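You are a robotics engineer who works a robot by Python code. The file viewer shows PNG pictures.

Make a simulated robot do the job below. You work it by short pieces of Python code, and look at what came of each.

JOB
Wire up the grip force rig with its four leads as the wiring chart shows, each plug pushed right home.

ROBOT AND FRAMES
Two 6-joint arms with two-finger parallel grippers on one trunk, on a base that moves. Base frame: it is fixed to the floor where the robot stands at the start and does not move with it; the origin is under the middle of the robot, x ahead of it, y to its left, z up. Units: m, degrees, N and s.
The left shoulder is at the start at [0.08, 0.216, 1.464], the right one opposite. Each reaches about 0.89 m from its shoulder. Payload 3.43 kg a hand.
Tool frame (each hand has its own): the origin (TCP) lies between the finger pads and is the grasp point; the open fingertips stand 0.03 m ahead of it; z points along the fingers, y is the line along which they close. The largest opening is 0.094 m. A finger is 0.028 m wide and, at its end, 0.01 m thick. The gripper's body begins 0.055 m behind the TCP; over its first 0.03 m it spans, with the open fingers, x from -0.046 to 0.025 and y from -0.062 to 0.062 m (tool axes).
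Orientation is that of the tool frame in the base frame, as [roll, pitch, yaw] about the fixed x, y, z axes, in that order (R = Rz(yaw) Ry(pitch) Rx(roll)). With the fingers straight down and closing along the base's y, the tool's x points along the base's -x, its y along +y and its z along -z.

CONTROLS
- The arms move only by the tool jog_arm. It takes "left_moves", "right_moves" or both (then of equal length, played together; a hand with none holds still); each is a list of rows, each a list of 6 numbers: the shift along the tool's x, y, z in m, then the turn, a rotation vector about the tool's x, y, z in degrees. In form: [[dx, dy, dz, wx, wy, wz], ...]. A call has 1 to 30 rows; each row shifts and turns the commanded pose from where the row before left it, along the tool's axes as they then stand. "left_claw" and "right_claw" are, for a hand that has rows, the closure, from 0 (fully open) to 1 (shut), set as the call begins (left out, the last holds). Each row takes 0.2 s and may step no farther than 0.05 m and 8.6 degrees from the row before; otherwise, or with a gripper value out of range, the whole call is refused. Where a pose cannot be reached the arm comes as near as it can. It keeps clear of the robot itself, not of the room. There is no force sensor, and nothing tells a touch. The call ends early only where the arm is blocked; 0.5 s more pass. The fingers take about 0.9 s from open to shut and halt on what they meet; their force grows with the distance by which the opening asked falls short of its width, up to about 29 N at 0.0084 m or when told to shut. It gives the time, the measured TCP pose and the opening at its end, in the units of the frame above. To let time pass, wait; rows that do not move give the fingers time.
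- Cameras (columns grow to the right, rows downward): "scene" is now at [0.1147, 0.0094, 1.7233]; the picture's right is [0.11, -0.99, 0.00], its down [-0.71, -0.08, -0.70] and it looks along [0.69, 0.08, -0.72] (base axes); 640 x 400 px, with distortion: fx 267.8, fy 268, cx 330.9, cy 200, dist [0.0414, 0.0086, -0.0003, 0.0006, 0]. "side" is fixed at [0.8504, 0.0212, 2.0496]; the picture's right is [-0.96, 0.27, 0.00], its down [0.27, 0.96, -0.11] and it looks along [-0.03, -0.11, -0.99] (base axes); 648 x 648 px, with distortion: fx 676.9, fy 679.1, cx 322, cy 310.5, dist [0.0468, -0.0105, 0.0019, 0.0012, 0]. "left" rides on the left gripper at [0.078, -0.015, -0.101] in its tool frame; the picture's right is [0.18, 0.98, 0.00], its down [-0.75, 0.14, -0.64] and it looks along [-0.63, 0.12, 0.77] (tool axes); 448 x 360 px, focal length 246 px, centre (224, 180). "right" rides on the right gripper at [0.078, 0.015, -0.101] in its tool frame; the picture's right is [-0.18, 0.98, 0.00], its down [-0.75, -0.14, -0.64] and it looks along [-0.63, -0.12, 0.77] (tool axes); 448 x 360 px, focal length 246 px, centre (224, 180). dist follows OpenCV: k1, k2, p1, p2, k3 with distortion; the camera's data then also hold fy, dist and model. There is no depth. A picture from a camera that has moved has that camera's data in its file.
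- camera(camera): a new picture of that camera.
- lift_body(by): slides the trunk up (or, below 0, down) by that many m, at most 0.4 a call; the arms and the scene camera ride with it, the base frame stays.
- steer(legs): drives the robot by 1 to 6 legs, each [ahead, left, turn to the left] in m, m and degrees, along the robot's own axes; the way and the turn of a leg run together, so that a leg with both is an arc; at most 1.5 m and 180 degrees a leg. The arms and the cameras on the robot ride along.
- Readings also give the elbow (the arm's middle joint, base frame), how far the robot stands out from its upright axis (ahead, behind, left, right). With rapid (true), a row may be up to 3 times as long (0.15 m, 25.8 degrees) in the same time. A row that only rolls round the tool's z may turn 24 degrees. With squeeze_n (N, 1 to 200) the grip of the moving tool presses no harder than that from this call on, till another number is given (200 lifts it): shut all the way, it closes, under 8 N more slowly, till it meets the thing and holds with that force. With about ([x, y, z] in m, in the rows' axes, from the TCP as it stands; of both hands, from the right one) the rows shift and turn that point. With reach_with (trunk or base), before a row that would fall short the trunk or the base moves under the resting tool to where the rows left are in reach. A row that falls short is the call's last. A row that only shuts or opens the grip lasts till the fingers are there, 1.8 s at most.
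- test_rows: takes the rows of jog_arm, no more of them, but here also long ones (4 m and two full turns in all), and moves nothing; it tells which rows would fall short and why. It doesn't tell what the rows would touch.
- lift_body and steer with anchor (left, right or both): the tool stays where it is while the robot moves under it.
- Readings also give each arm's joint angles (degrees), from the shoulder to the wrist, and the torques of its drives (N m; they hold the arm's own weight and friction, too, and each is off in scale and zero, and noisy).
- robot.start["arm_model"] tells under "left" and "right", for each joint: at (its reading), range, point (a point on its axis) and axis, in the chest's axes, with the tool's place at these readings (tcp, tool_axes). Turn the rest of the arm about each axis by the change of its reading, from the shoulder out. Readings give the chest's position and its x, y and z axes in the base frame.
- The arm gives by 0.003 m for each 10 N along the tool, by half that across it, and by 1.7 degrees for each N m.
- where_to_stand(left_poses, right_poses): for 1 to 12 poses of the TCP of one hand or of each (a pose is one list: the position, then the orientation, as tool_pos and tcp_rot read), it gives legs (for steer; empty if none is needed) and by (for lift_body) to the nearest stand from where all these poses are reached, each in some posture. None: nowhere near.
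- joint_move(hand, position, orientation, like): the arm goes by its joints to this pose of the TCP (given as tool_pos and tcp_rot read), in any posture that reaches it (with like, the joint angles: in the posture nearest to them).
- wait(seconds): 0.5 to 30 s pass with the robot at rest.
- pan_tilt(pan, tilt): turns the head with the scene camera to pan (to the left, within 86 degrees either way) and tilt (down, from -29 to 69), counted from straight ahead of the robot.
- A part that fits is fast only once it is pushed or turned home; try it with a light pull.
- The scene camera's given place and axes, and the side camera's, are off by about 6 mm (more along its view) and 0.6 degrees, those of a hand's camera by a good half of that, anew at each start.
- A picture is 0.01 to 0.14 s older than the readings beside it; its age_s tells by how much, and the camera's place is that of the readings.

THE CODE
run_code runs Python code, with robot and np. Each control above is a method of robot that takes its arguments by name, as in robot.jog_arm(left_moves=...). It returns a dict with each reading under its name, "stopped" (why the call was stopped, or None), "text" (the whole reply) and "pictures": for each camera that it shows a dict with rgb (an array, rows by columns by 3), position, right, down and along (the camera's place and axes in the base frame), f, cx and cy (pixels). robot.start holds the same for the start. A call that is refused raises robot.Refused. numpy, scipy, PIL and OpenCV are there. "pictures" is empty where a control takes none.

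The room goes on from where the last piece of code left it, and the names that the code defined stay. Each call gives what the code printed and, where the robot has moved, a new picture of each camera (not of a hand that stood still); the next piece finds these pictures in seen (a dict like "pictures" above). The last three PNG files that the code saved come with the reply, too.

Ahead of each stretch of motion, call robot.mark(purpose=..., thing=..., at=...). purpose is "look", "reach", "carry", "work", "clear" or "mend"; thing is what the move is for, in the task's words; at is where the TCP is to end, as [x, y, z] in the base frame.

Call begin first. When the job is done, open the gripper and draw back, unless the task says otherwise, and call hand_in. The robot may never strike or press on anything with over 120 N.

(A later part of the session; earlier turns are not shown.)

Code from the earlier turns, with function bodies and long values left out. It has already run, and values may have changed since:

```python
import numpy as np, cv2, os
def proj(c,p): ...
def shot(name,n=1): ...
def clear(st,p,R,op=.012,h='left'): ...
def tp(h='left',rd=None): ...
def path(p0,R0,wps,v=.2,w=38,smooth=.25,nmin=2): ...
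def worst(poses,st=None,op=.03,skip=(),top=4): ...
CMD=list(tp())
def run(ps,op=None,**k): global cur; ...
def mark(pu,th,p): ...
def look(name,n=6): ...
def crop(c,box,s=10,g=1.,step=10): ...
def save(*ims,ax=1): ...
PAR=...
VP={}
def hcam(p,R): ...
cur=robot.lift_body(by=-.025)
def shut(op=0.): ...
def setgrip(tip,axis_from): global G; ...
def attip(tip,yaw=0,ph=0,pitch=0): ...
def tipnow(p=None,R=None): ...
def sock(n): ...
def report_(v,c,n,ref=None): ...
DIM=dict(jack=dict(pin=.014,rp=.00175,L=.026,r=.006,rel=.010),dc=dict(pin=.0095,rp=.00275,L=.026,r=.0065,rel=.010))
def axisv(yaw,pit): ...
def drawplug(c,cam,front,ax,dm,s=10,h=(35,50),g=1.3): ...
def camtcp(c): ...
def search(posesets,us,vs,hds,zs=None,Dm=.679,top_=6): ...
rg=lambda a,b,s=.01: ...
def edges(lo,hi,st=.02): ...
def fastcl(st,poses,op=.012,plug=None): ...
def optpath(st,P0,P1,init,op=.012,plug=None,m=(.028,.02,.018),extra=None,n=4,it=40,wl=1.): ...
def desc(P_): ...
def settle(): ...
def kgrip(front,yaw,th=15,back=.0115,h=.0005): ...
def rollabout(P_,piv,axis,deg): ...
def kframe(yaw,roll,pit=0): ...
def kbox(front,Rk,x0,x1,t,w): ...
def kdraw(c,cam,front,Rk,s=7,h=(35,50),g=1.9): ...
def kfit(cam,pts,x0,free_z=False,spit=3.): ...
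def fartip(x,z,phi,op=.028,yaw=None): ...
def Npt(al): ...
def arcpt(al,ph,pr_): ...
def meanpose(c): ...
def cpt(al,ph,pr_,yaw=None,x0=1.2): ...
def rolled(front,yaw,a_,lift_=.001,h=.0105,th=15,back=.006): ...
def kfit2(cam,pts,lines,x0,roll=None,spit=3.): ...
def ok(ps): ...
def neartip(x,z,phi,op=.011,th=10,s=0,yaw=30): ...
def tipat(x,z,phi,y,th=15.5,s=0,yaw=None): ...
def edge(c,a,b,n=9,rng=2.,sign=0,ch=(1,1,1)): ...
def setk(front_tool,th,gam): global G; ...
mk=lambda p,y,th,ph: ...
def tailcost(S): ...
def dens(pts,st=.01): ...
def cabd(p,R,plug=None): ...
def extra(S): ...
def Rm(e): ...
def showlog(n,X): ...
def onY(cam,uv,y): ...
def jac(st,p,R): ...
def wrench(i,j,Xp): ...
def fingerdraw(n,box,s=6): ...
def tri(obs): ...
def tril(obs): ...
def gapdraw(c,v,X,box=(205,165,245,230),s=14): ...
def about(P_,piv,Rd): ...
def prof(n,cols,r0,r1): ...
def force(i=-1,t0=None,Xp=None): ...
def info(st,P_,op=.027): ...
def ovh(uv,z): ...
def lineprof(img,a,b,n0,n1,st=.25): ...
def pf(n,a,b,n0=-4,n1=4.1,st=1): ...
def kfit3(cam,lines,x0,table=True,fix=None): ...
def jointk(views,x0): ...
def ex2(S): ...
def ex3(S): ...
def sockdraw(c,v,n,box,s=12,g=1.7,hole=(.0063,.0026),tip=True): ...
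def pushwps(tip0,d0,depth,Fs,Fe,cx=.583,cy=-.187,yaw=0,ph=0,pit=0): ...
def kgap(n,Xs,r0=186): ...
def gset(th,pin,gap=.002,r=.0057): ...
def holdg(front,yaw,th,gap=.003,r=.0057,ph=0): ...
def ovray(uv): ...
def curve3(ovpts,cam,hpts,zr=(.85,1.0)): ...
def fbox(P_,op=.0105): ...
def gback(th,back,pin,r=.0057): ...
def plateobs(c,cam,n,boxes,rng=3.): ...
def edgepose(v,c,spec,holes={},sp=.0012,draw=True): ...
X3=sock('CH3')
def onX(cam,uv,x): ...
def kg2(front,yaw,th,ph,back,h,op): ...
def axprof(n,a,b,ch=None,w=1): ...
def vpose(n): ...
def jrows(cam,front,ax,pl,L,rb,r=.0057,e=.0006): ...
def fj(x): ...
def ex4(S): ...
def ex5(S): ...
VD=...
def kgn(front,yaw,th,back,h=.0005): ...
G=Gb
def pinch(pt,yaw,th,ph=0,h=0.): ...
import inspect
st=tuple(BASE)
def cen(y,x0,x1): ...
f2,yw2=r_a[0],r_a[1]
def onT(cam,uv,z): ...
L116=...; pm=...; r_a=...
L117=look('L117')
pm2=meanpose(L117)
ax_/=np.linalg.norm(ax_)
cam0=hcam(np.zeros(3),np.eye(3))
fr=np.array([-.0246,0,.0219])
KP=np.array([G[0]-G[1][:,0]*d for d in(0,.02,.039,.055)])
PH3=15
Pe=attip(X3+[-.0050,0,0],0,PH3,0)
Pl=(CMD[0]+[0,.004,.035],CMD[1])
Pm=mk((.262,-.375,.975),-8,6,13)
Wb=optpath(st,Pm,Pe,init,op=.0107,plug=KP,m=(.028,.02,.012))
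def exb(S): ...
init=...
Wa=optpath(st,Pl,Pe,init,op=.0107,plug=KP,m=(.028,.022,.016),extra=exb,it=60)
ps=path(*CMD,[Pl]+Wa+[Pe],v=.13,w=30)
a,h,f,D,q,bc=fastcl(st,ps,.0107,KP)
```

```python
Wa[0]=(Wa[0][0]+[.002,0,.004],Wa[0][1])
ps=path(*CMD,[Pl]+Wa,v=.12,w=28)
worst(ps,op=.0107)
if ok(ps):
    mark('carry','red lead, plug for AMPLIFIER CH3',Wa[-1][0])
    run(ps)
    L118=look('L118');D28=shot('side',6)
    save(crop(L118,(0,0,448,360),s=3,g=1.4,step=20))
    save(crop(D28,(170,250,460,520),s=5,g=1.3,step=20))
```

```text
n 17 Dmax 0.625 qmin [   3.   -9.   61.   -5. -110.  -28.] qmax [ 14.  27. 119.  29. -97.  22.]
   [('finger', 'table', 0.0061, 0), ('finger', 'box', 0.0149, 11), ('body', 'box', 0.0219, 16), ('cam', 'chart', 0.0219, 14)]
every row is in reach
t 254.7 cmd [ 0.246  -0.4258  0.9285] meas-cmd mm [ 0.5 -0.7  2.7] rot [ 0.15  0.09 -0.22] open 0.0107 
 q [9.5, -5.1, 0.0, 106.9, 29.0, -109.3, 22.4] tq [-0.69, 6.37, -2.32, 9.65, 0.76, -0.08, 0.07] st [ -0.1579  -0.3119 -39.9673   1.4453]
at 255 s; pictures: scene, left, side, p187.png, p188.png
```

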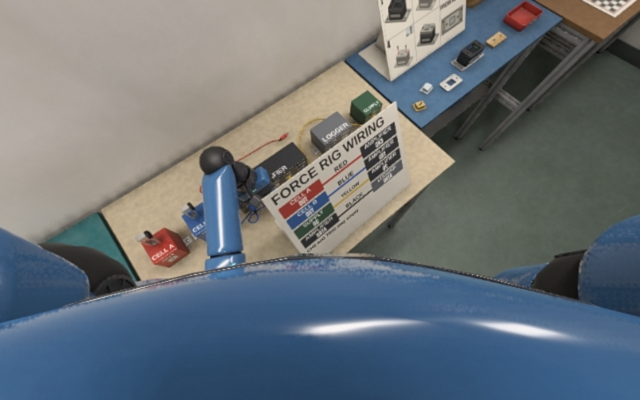

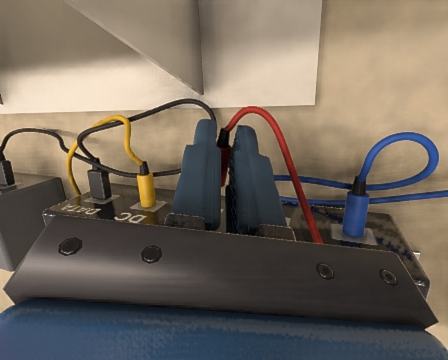

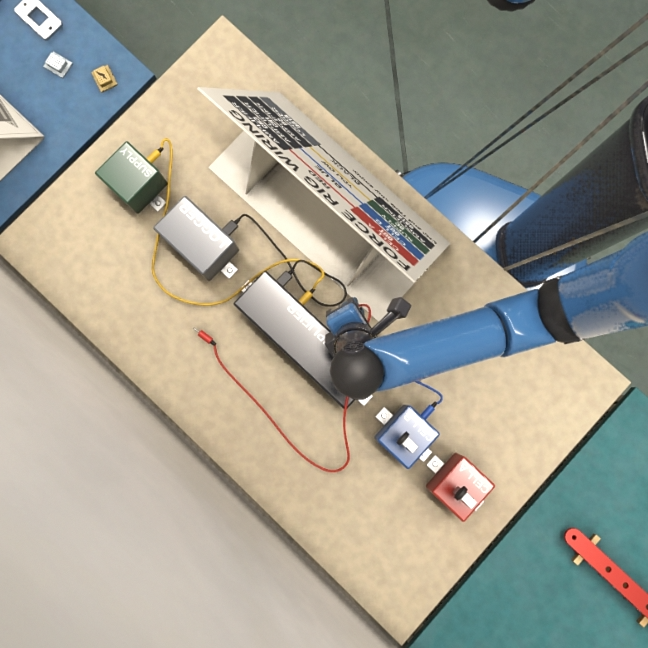

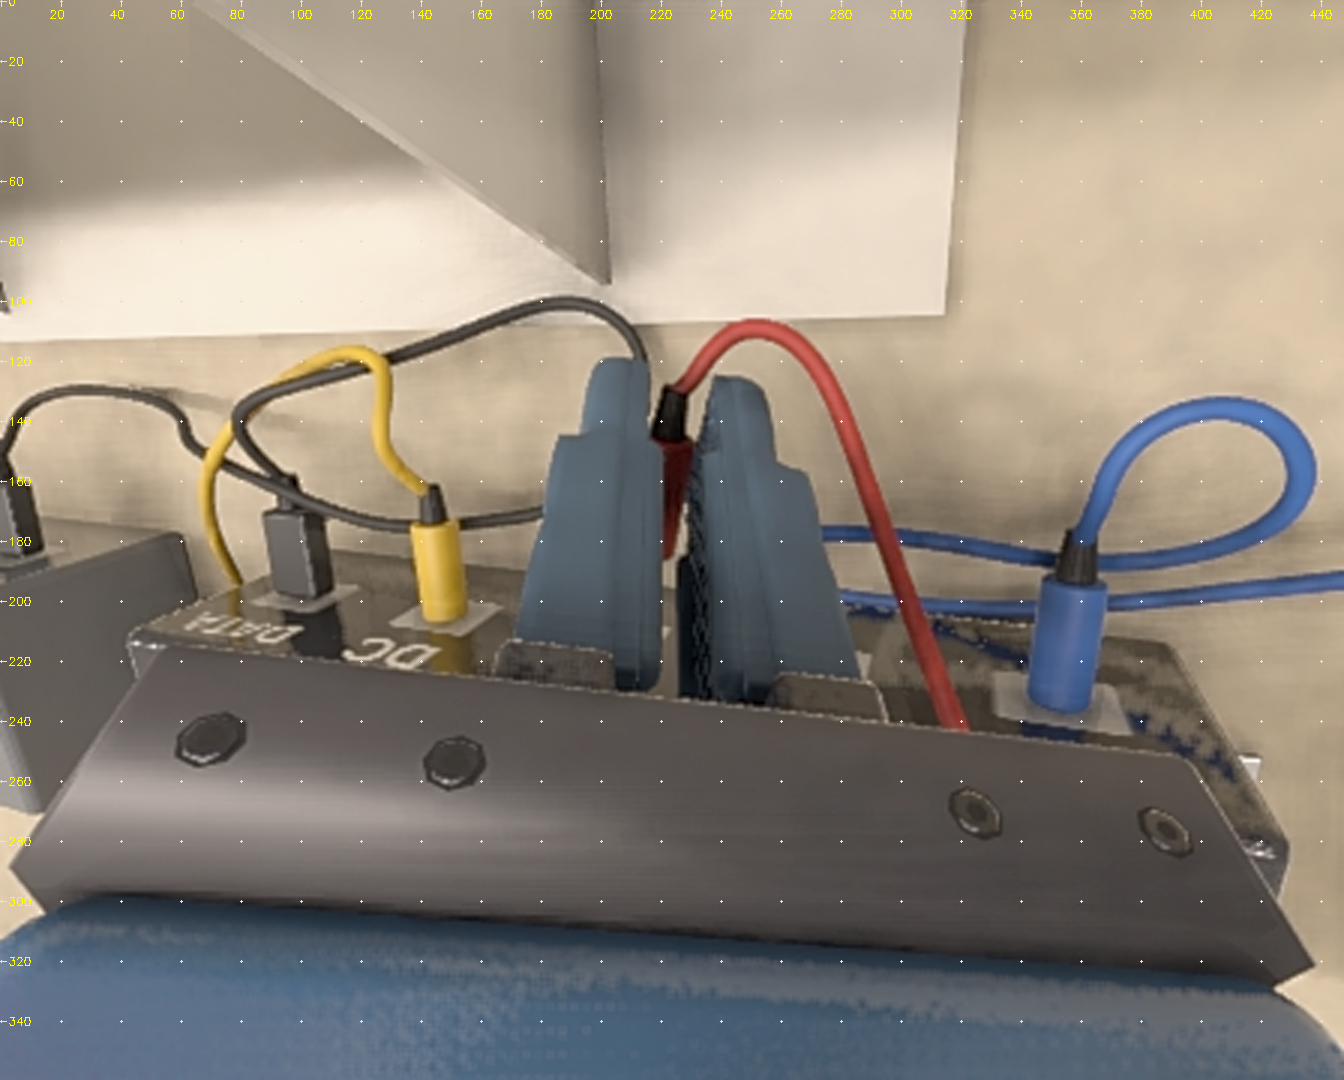

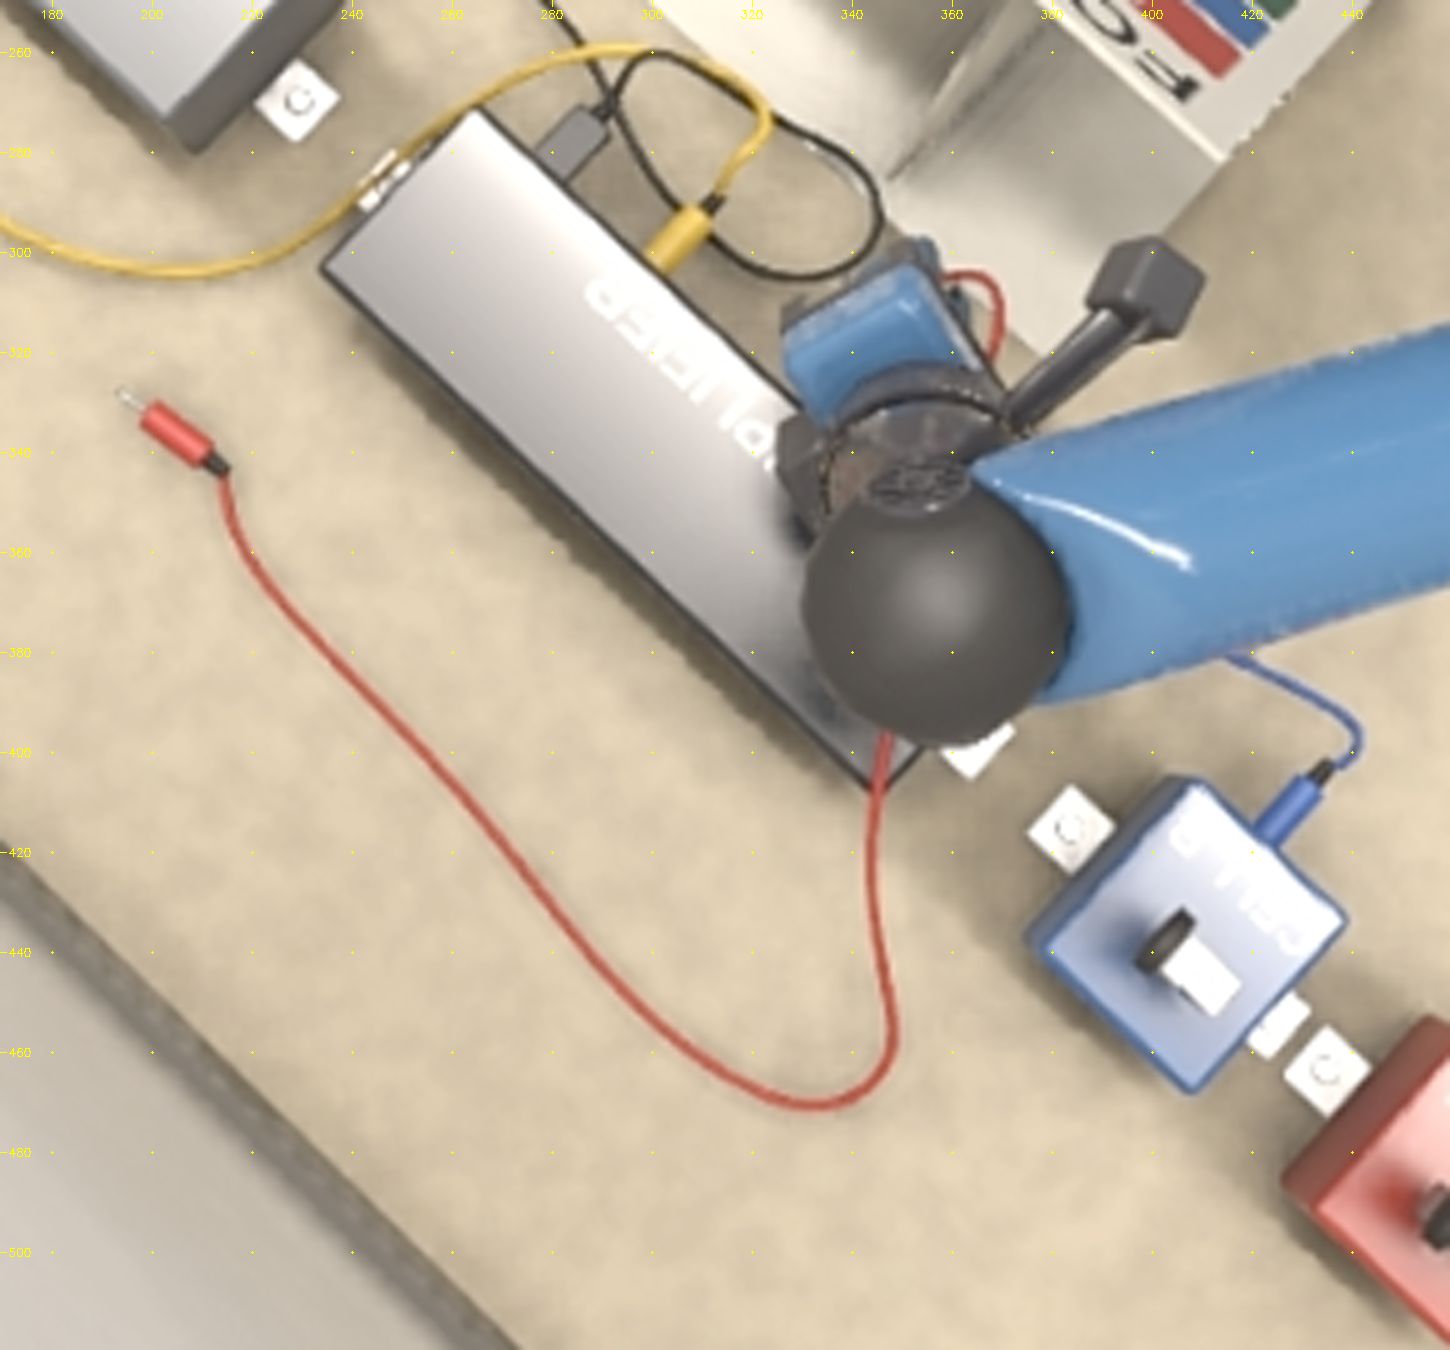

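```python
Pe=attip(X3+[-.0052,.0008,-.0018],0,PH3,0)
ps=path(*CMD,[Pe],v=.05,w=16)
worst(ps,op=.0107);a,h,f,D,q,bc=fastcl(st,ps,.0107,KP);print(f.round(4))
if ok(ps):
    mark('carry','red lead, plug for AMPLIFIER CH3',Pe[0])
    run(ps)
    L119=look('L119',8)
    save(crop(L119,(60,120,400,280),s=5,g=1.5,step=10))
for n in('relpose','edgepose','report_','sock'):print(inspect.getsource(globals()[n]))
print(VD.keys())
```

```text
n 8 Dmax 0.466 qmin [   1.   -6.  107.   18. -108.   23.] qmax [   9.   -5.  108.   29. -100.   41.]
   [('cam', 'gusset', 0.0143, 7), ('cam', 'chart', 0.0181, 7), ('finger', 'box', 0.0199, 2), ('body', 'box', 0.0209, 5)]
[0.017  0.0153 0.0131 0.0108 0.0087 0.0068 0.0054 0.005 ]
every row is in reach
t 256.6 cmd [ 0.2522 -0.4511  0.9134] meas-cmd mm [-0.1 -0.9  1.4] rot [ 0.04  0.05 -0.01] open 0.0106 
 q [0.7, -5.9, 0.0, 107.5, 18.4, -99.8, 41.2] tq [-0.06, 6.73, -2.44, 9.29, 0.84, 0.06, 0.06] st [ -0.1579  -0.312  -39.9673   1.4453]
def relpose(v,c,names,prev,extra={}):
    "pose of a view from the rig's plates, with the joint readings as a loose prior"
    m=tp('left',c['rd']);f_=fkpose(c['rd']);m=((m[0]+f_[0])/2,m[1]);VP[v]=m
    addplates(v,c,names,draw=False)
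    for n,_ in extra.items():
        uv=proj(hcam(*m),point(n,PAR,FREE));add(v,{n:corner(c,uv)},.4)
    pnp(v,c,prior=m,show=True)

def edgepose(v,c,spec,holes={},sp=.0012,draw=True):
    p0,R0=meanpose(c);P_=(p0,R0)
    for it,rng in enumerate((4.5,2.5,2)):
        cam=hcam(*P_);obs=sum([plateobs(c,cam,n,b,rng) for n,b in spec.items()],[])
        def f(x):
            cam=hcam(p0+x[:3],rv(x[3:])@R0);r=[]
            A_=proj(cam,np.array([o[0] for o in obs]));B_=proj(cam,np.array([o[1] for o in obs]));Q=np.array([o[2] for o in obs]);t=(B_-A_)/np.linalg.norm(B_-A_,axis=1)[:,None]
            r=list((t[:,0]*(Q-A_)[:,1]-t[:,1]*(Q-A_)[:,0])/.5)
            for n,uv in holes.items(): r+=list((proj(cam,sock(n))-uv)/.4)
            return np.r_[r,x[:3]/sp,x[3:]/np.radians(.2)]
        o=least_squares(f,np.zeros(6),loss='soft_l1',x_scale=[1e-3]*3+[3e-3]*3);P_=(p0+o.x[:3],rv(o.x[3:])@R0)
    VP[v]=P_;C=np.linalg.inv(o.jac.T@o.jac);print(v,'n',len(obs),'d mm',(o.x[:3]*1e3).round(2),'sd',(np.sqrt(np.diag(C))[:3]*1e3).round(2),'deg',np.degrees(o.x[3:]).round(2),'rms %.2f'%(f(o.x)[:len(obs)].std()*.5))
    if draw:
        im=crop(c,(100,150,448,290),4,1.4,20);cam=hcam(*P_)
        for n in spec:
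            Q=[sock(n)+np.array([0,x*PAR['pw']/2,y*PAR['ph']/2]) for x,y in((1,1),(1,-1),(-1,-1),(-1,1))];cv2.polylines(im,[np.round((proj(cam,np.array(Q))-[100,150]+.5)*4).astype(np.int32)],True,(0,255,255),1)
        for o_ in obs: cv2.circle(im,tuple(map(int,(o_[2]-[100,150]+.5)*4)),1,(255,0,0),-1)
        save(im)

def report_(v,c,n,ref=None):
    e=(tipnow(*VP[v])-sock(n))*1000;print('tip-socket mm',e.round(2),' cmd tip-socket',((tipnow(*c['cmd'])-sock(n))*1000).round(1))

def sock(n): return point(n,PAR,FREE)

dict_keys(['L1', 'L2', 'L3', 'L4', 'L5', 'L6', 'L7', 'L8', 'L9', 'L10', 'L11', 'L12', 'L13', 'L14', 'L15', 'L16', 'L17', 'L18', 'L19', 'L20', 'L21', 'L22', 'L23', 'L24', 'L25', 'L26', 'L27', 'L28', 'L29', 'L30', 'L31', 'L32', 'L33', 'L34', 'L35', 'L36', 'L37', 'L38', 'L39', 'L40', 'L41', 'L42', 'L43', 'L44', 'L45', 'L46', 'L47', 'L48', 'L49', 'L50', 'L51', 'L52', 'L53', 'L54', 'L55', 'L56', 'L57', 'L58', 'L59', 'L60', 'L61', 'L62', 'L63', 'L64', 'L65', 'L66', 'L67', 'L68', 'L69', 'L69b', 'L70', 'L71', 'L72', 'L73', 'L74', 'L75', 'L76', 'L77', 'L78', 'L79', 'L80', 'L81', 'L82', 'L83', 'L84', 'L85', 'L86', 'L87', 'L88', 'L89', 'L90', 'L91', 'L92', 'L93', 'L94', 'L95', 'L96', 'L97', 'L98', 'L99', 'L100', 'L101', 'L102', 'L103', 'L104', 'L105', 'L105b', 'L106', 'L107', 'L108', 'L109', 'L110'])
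at 257 s; pictures: scene, left, side, p189.png
```

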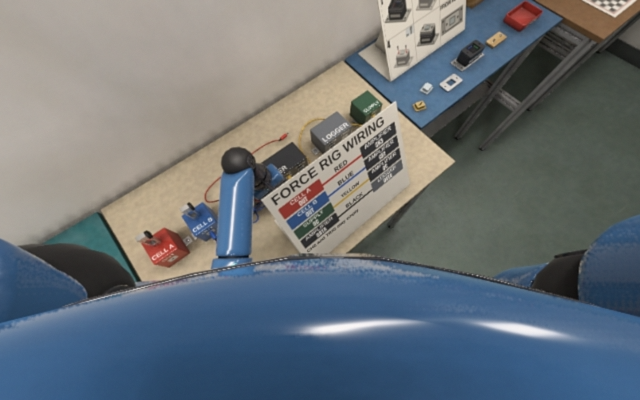

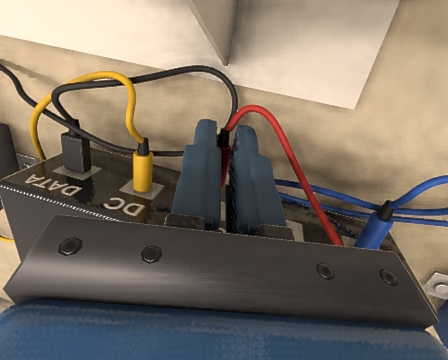

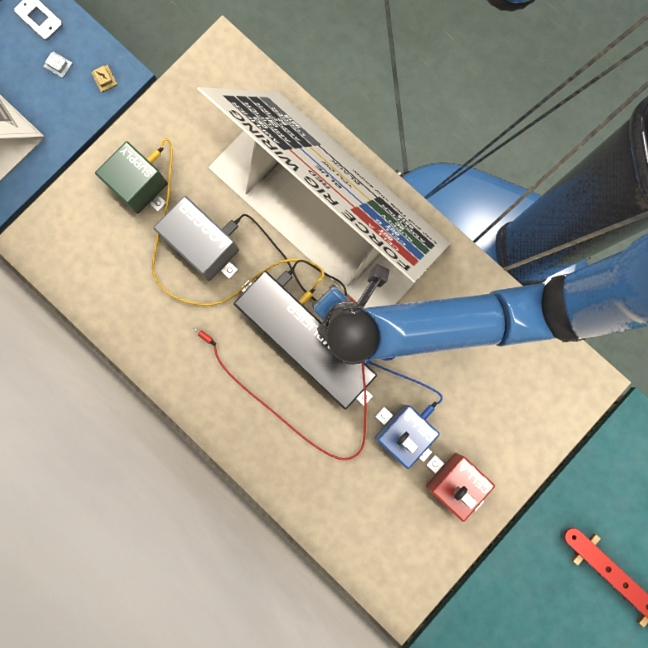

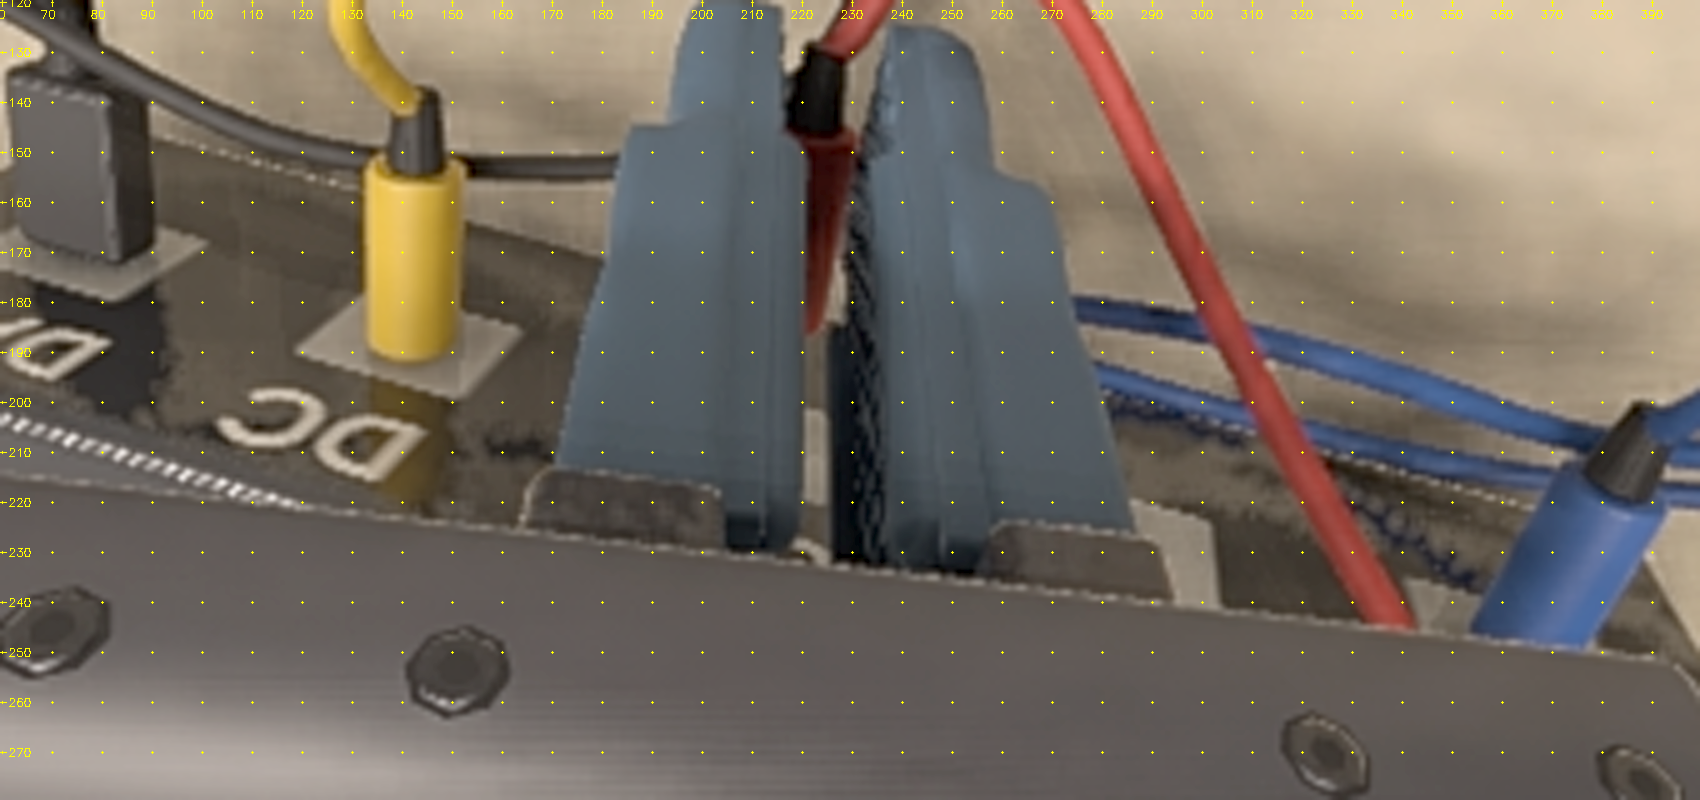

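```python
names=[n for n in('CH1','CH2','CH3','DC','DATA','ADATA','AD','DAT','LD','TRIG') if (lambda n:(True if not isinstance((lambda:0),int) else 0))(n)]
good=[]
for n in names:
    try: print(n,sock(n).round(4));good.append(n)
    except Exception as e: pass
```

```text
CH1 [ 0.2915 -0.358   0.8901]
CH2 [ 0.2914 -0.4083  0.8901]
CH3 [ 0.2914 -0.4586  0.8901]
DC [ 0.2913 -0.5089  0.8901]
DATA [ 0.2913 -0.5592  0.8901]
at 257 s; pictures: none, as the robot has not moved
```

```python
spec={'DC':[(112,170,130,200),(128,192,168,204),(155,176,170,198)],'DATA':[(40,172,104,184),(93,160,106,176)],'CH3':[(221.5,195,224,225)],'CH2':[(289,215,310,238)]}
edgepose('L119',L119,spec);report_('L119',L119,'CH3')
cam=hcam(*VP['L119']);im=crop(L119,(30,140,330,260),6,1.5,10)
for n in spec:
    Q=[sock(n)+np.array([0,x*PAR['pw']/2,y*PAR['ph']/2]) for x,y in((1,1),(1,-1),(-1,-1),(-1,1))];cv2.polylines(im,[np.round((proj(cam,np.array(Q))-[30,140]+.5)*6).astype(np.int32)],True,(0,255,255),1)
save(im)
print((tipnow(*meanpose(L119))-sock('CH3'))*1000,(tipnow(*tp())-sock('CH3'))*1000)
cam0=hcam(np.zeros(3),np.eye(3));save(drawplug(L117,cam0,fr,ax_,DIM['jack']),drawplug(L119,cam0,fr,ax_,DIM['jack'],g=1.8))
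```

```text
L119 n 146 d mm [-0.87 -1.01  0.33] sd [0.13 0.18 0.2 ] deg [ 0.14 -0.04 -0.07] rms 0.17
tip-socket mm [-5.91 -0.15 -0.14]  cmd tip-socket [-5.2  0.8 -1.8]
[-5.046   0.8364 -0.4805] [-5.2985 -0.0741 -0.4401]
at 257 s; pictures: p190.png, p191.png, p192.png
```

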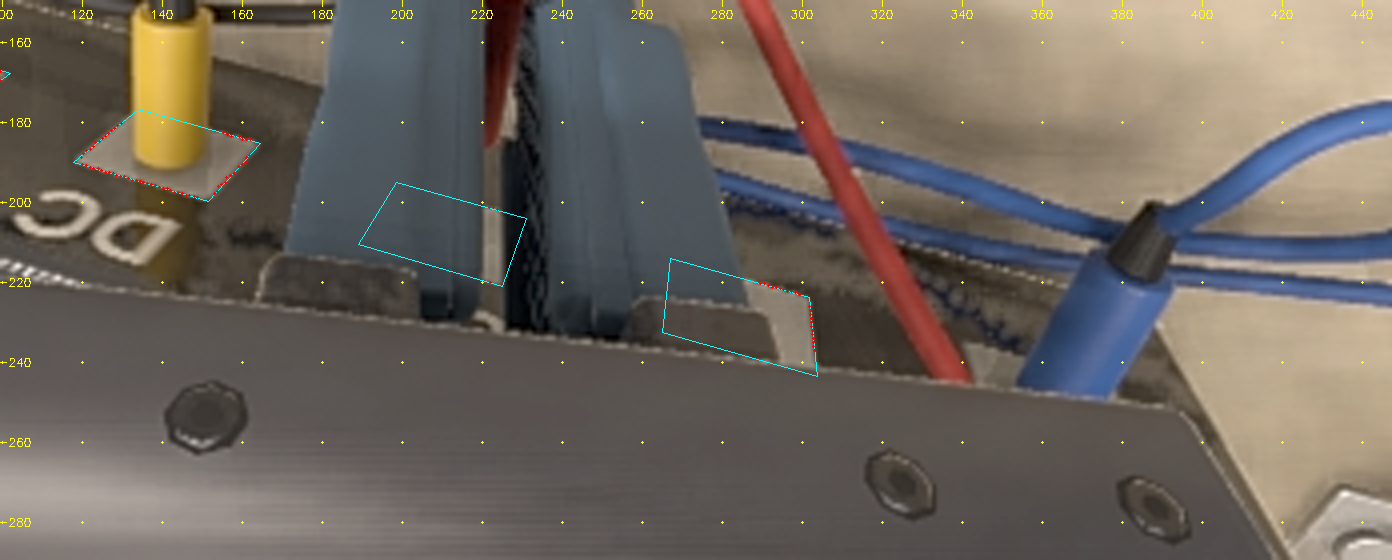

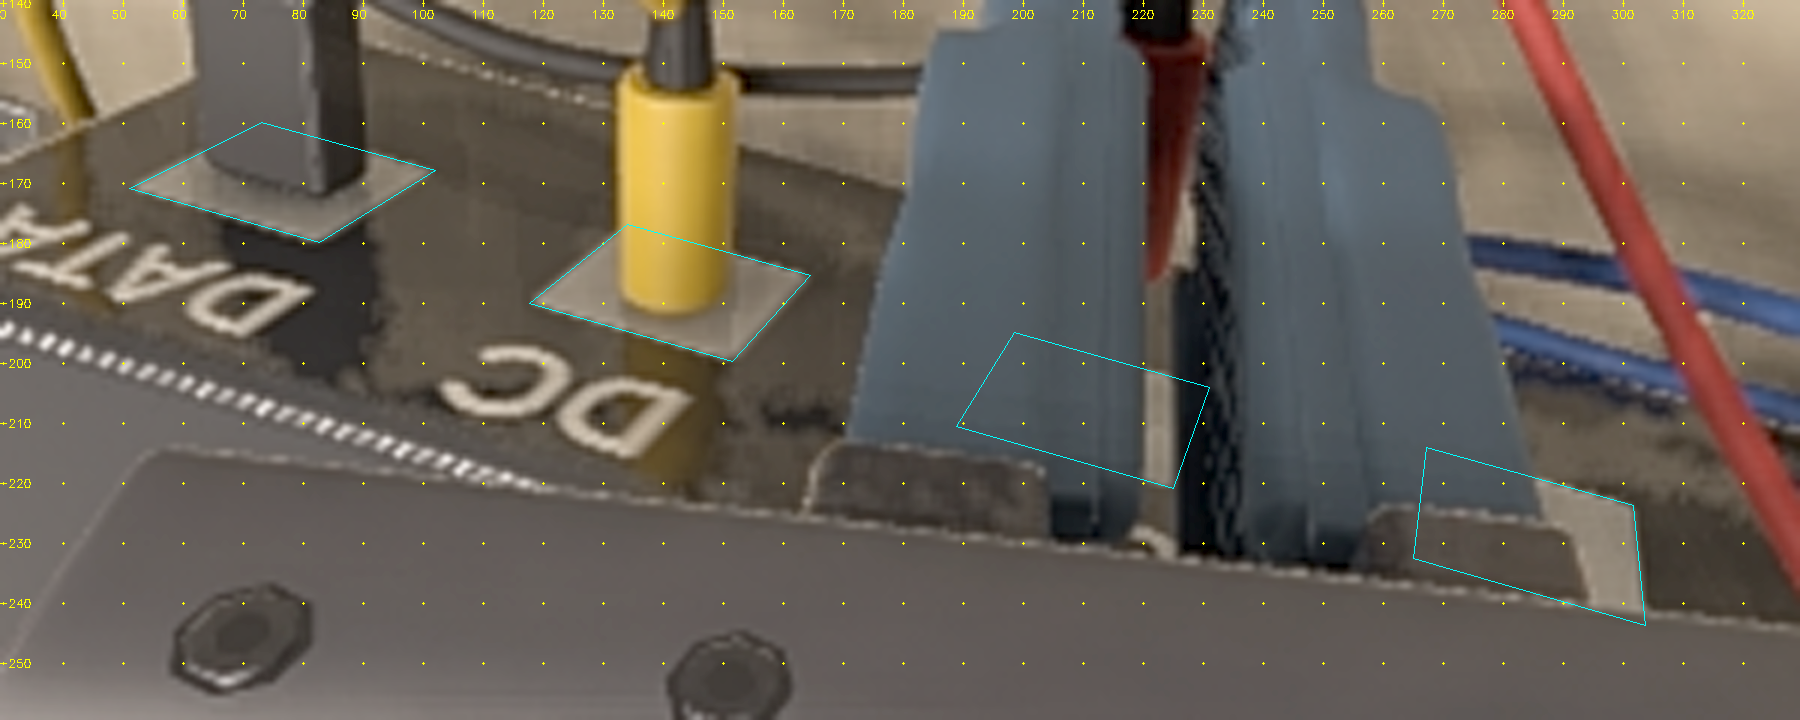

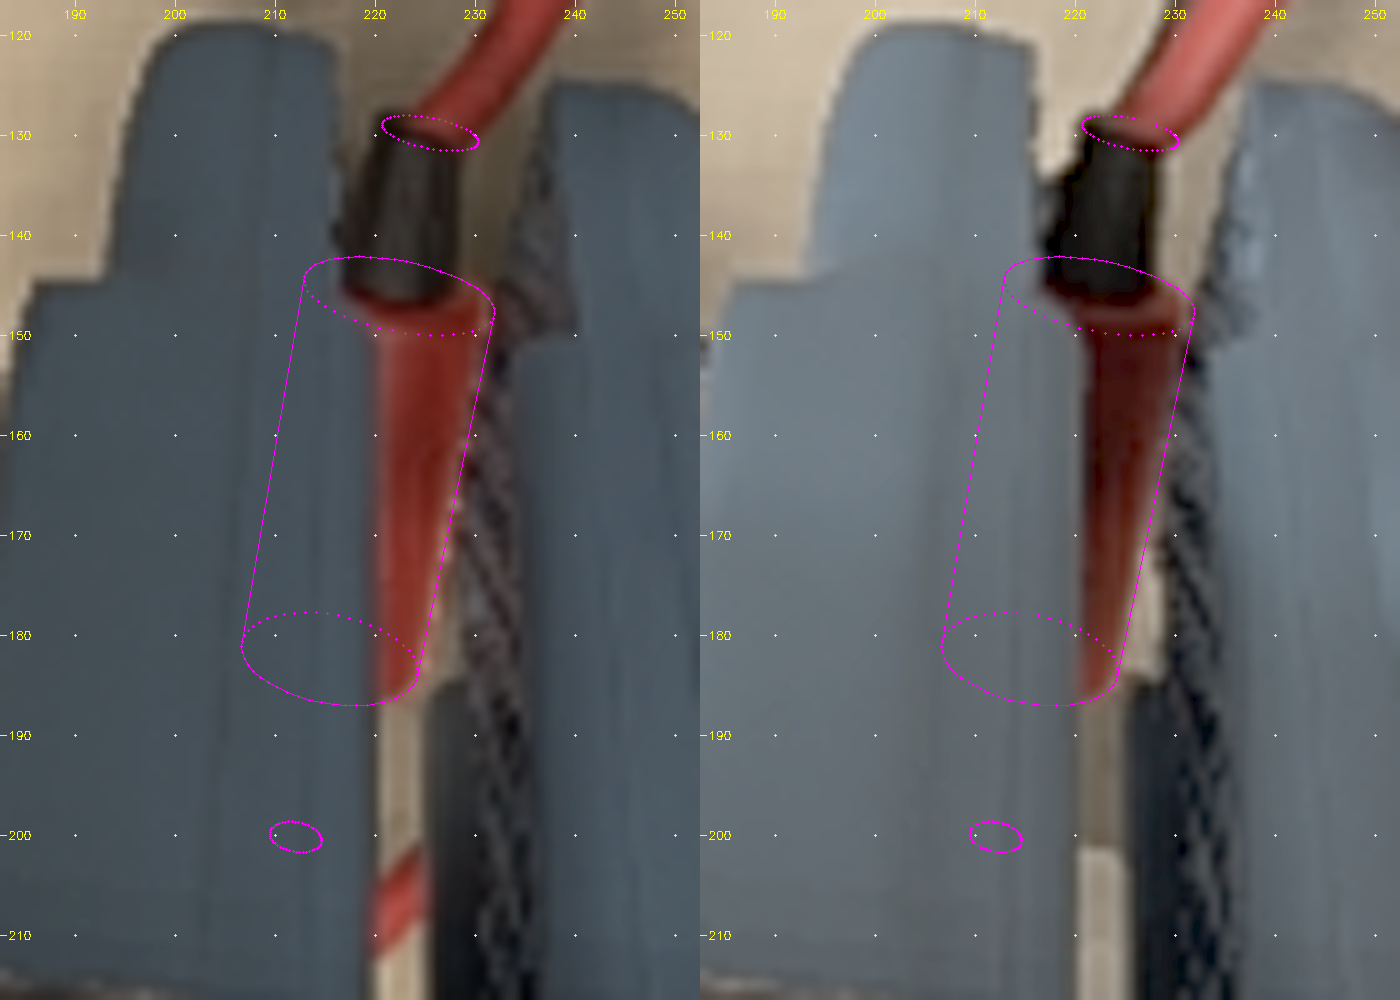

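```python
T0=np.array(cur['left_joint torques']);tip0=tipnow()+[0,.00015,.00014];d0=.0059
wps,at=pushwps(tip0,d0,.0133,7,21,cx=.52,cy=-.11,ph=PH3,pit=-.2)
ps=path(*CMD,wps,v=.014,w=10,smooth=.12)
worst(ps,op=.0107)
if ok(ps):
    mark('work','red lead, plug into AMPLIFIER CH3',ps[-1][0])
    run(ps);force(-1,T0,X3)
    L120=look('L120',8)
    print((tipnow(*meanpose(L120))-sock('CH3'))*1000)
    save(crop(L120,(30,110,330,260),s=6,g=1.5,step=10))
```

```text
n 12 Dmax 0.478 qmin [   1.   -6.  104.   18. -100.   39.] qmax [  3.  -3. 107.  18. -99.  41.]
   [('finger', 'box', -0.0067, 11), ('cam', 'gusset', 0.0144, 0), ('cam', 'chart', 0.0193, 0), ('body', 'box', 0.0205, 1)]
every row is in reach
t 259.4 cmd [ 0.2817 -0.4535  0.9127] meas-cmd mm [-9.8  2.   2.6] rot [ 0.65  1.94 -0.49] open 0.0107 
 q [3.0, -2.5, 0.0, 103.9, 18.4, -101.2, 39.3] tq [3.97, 13.56, -2.14, 13.18, -2.33, 3.37, 0.07] st [ -0.1627  -0.3112 -39.9673   1.4468]
force N [18.9  0.3 -1.5] res [-1.   -1.    1.49 -0.41  0.03  0.02]
[16.0963  0.9068 -0.8968]
at 259 s; pictures: scene, left, side, p193.png
```

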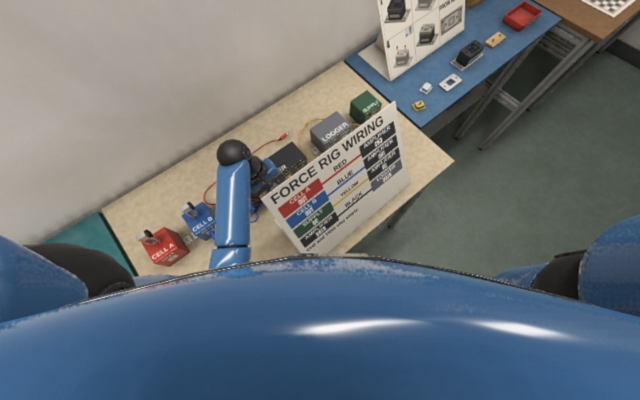

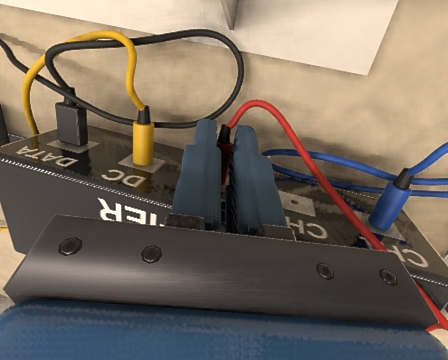

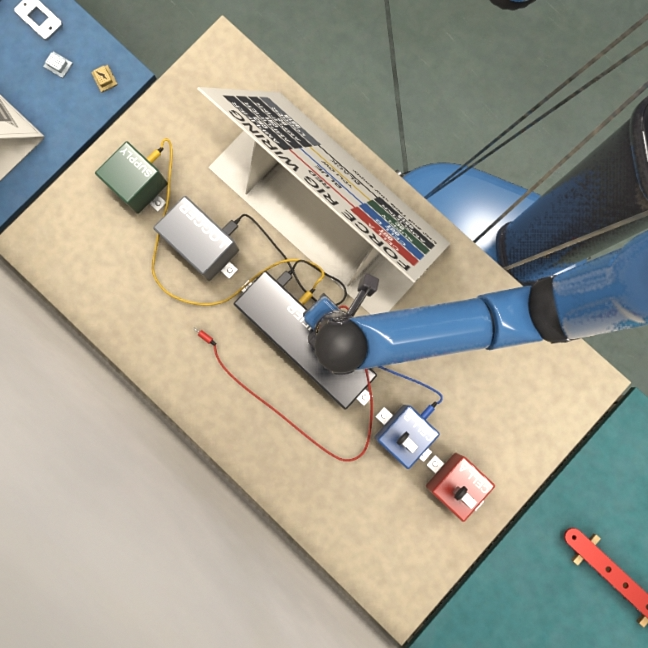

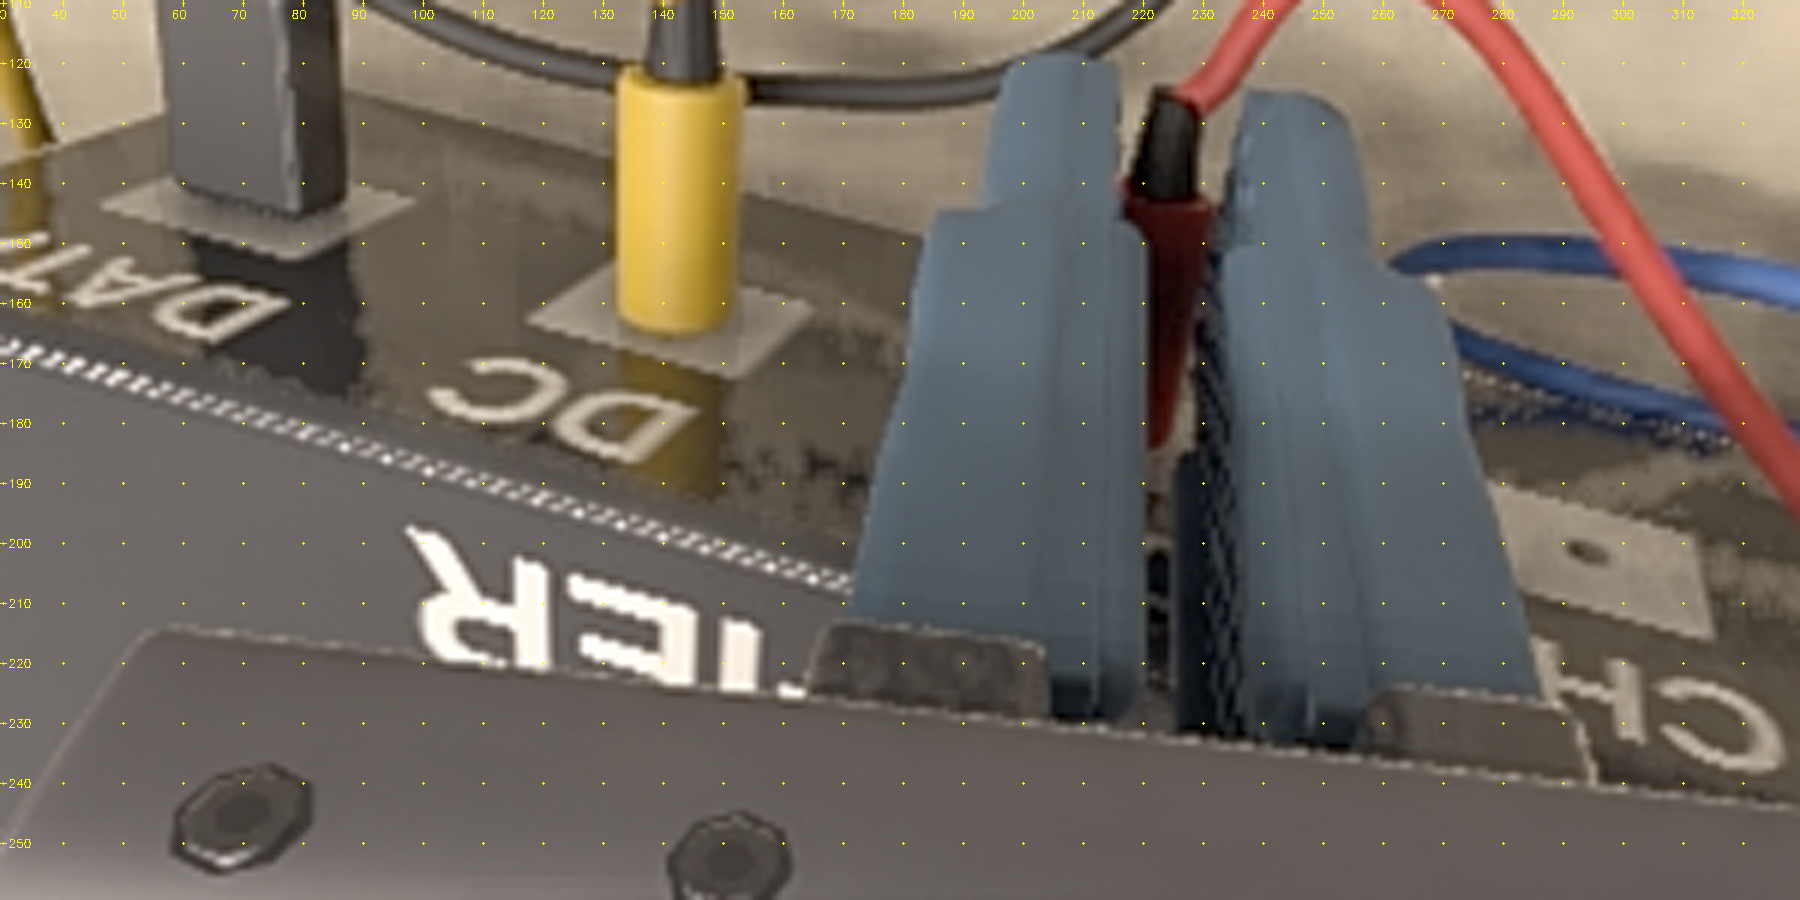

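```python
spec={'DC':[(112,150,130,172),(128,167,168,178),(155,150,170,172)],'DATA':[(40,146,104,158),(90,136,106,152)],'CH2':[(283,185,320,212)]}
edgepose('L120',L120,spec,holes={'CH2':np.array([294.1,201.2])},sp=.002,draw=False);report_('L120',L120,'CH3')
cam=hcam(*VP['L120'])
ims=[]
for gap in(.0007,.002):
    ims.append(drawplug(L120,cam,sock('CH3')-[gap,0,0],np.array([1.,0,0]),DIM['jack'],g=1.8))
save(*ims)
print('box clearance',clear(st,*VP['L120'],.0107)[1][:2])
```

```text
L120 n 175 d mm [-1.72 -1.05  0.88] sd [0.11 0.15 0.16] deg [ 0.1  -0.09  0.02] rms 0.18
tip-socket mm [14.41 -0.08  0.02]  cmd tip-socket [24.9 -1.4 -1.7]
box clearance [(0.0016, 'finger', 'box'), (0.0231, 'body', 'box')]
at 259 s; pictures: p194.png
```

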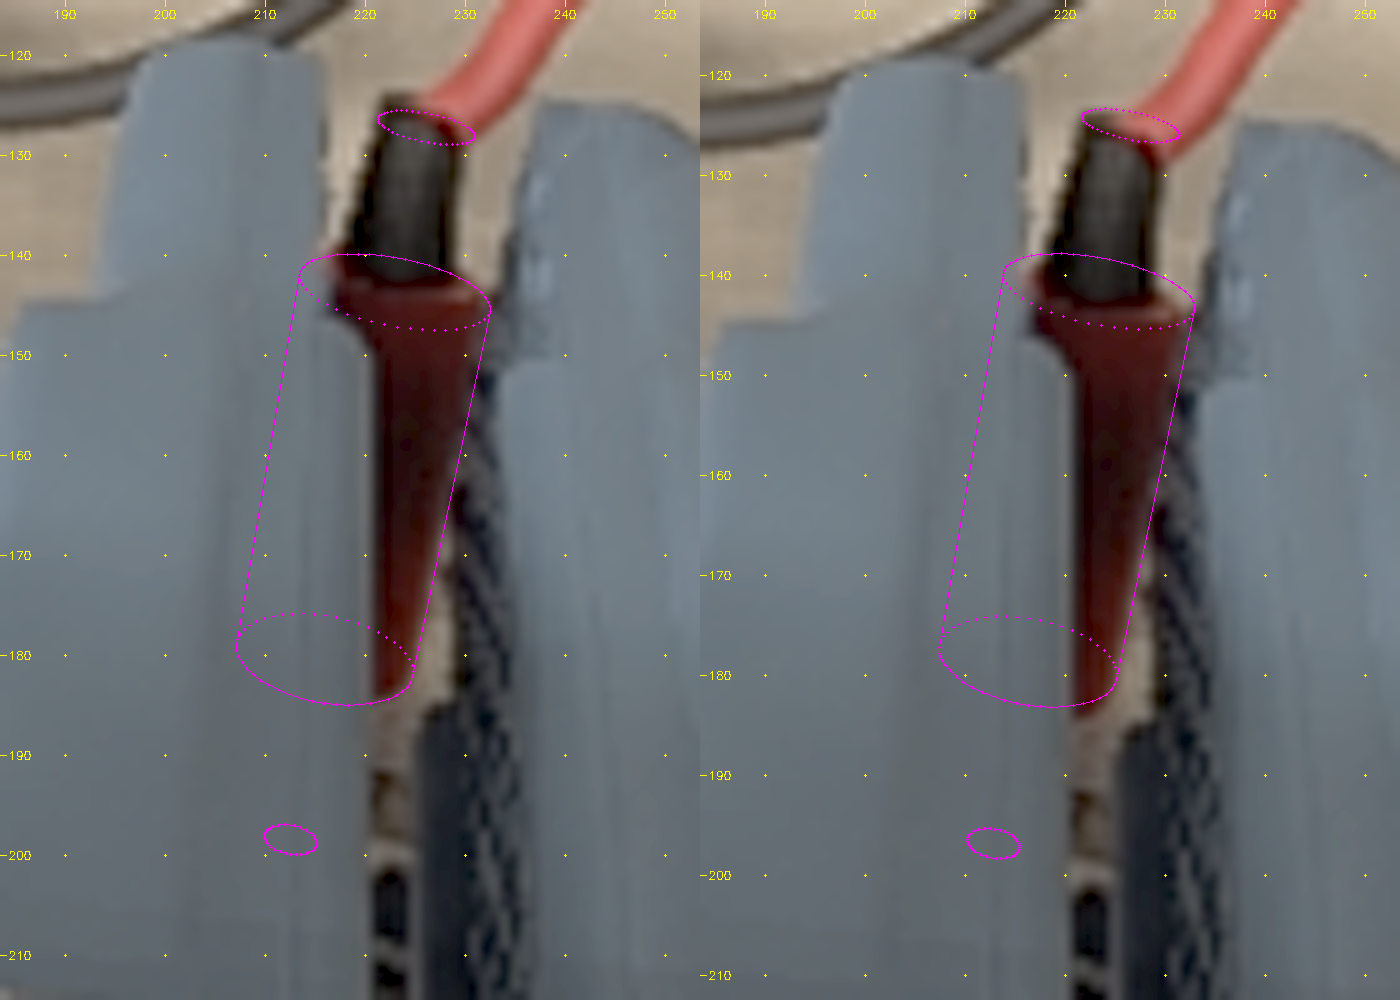

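```python
Pq=attip(tip0+[d0+.0112,.0004,0],0,PH3,.1)
ps=path(*CMD,[Pq],v=.02,w=10,smooth=.12)
if ok(ps):
    mark('work','red lead, light pull on the plug in AMPLIFIER CH3',Pq[0])
    run(ps);force(-1,T0,X3)
    L121=look('L121',8)
    edgepose('L121',L121,spec,sp=.002,draw=False);report_('L121',L121,'CH3')
    cam=hcam(*VP['L121'])
    save(*[drawplug(L121,cam,sock('CH3')-[gap,0,0],np.array([1.,0,0]),DIM['jack'],g=1.8) for gap in(.0007,.002)])
```

```text
every row is in reach
t 260.6 cmd [ 0.2693 -0.4505  0.9136] meas-cmd mm [ 2.3 -0.6  1.5] rot [ 0.13 -0.05 -0.1 ] open 0.0107 
 q [2.7, -3.6, 0.0, 105.3, 18.3, -100.6, 39.3] tq [-1.59, 3.78, -2.78, 9.3, 1.01, -0.89, 0.2] st [ -0.1556  -0.3121 -39.9617   1.4458]
force N [-4.5  1.3  0. ] res [-0.66 -0.52  0.84 -0.26  0.02  0.12]
L121 n 169 d mm [ 0.29 -1.6   0.24] sd [0.12 0.15 0.17] deg [ 0.2  -0.06  0.05] rms 0.16
tip-socket mm [14.33  0.05  0.22]  cmd tip-socket [11.9  1.4 -1.7]
at 261 s; pictures: scene, right, side, p195.png
```

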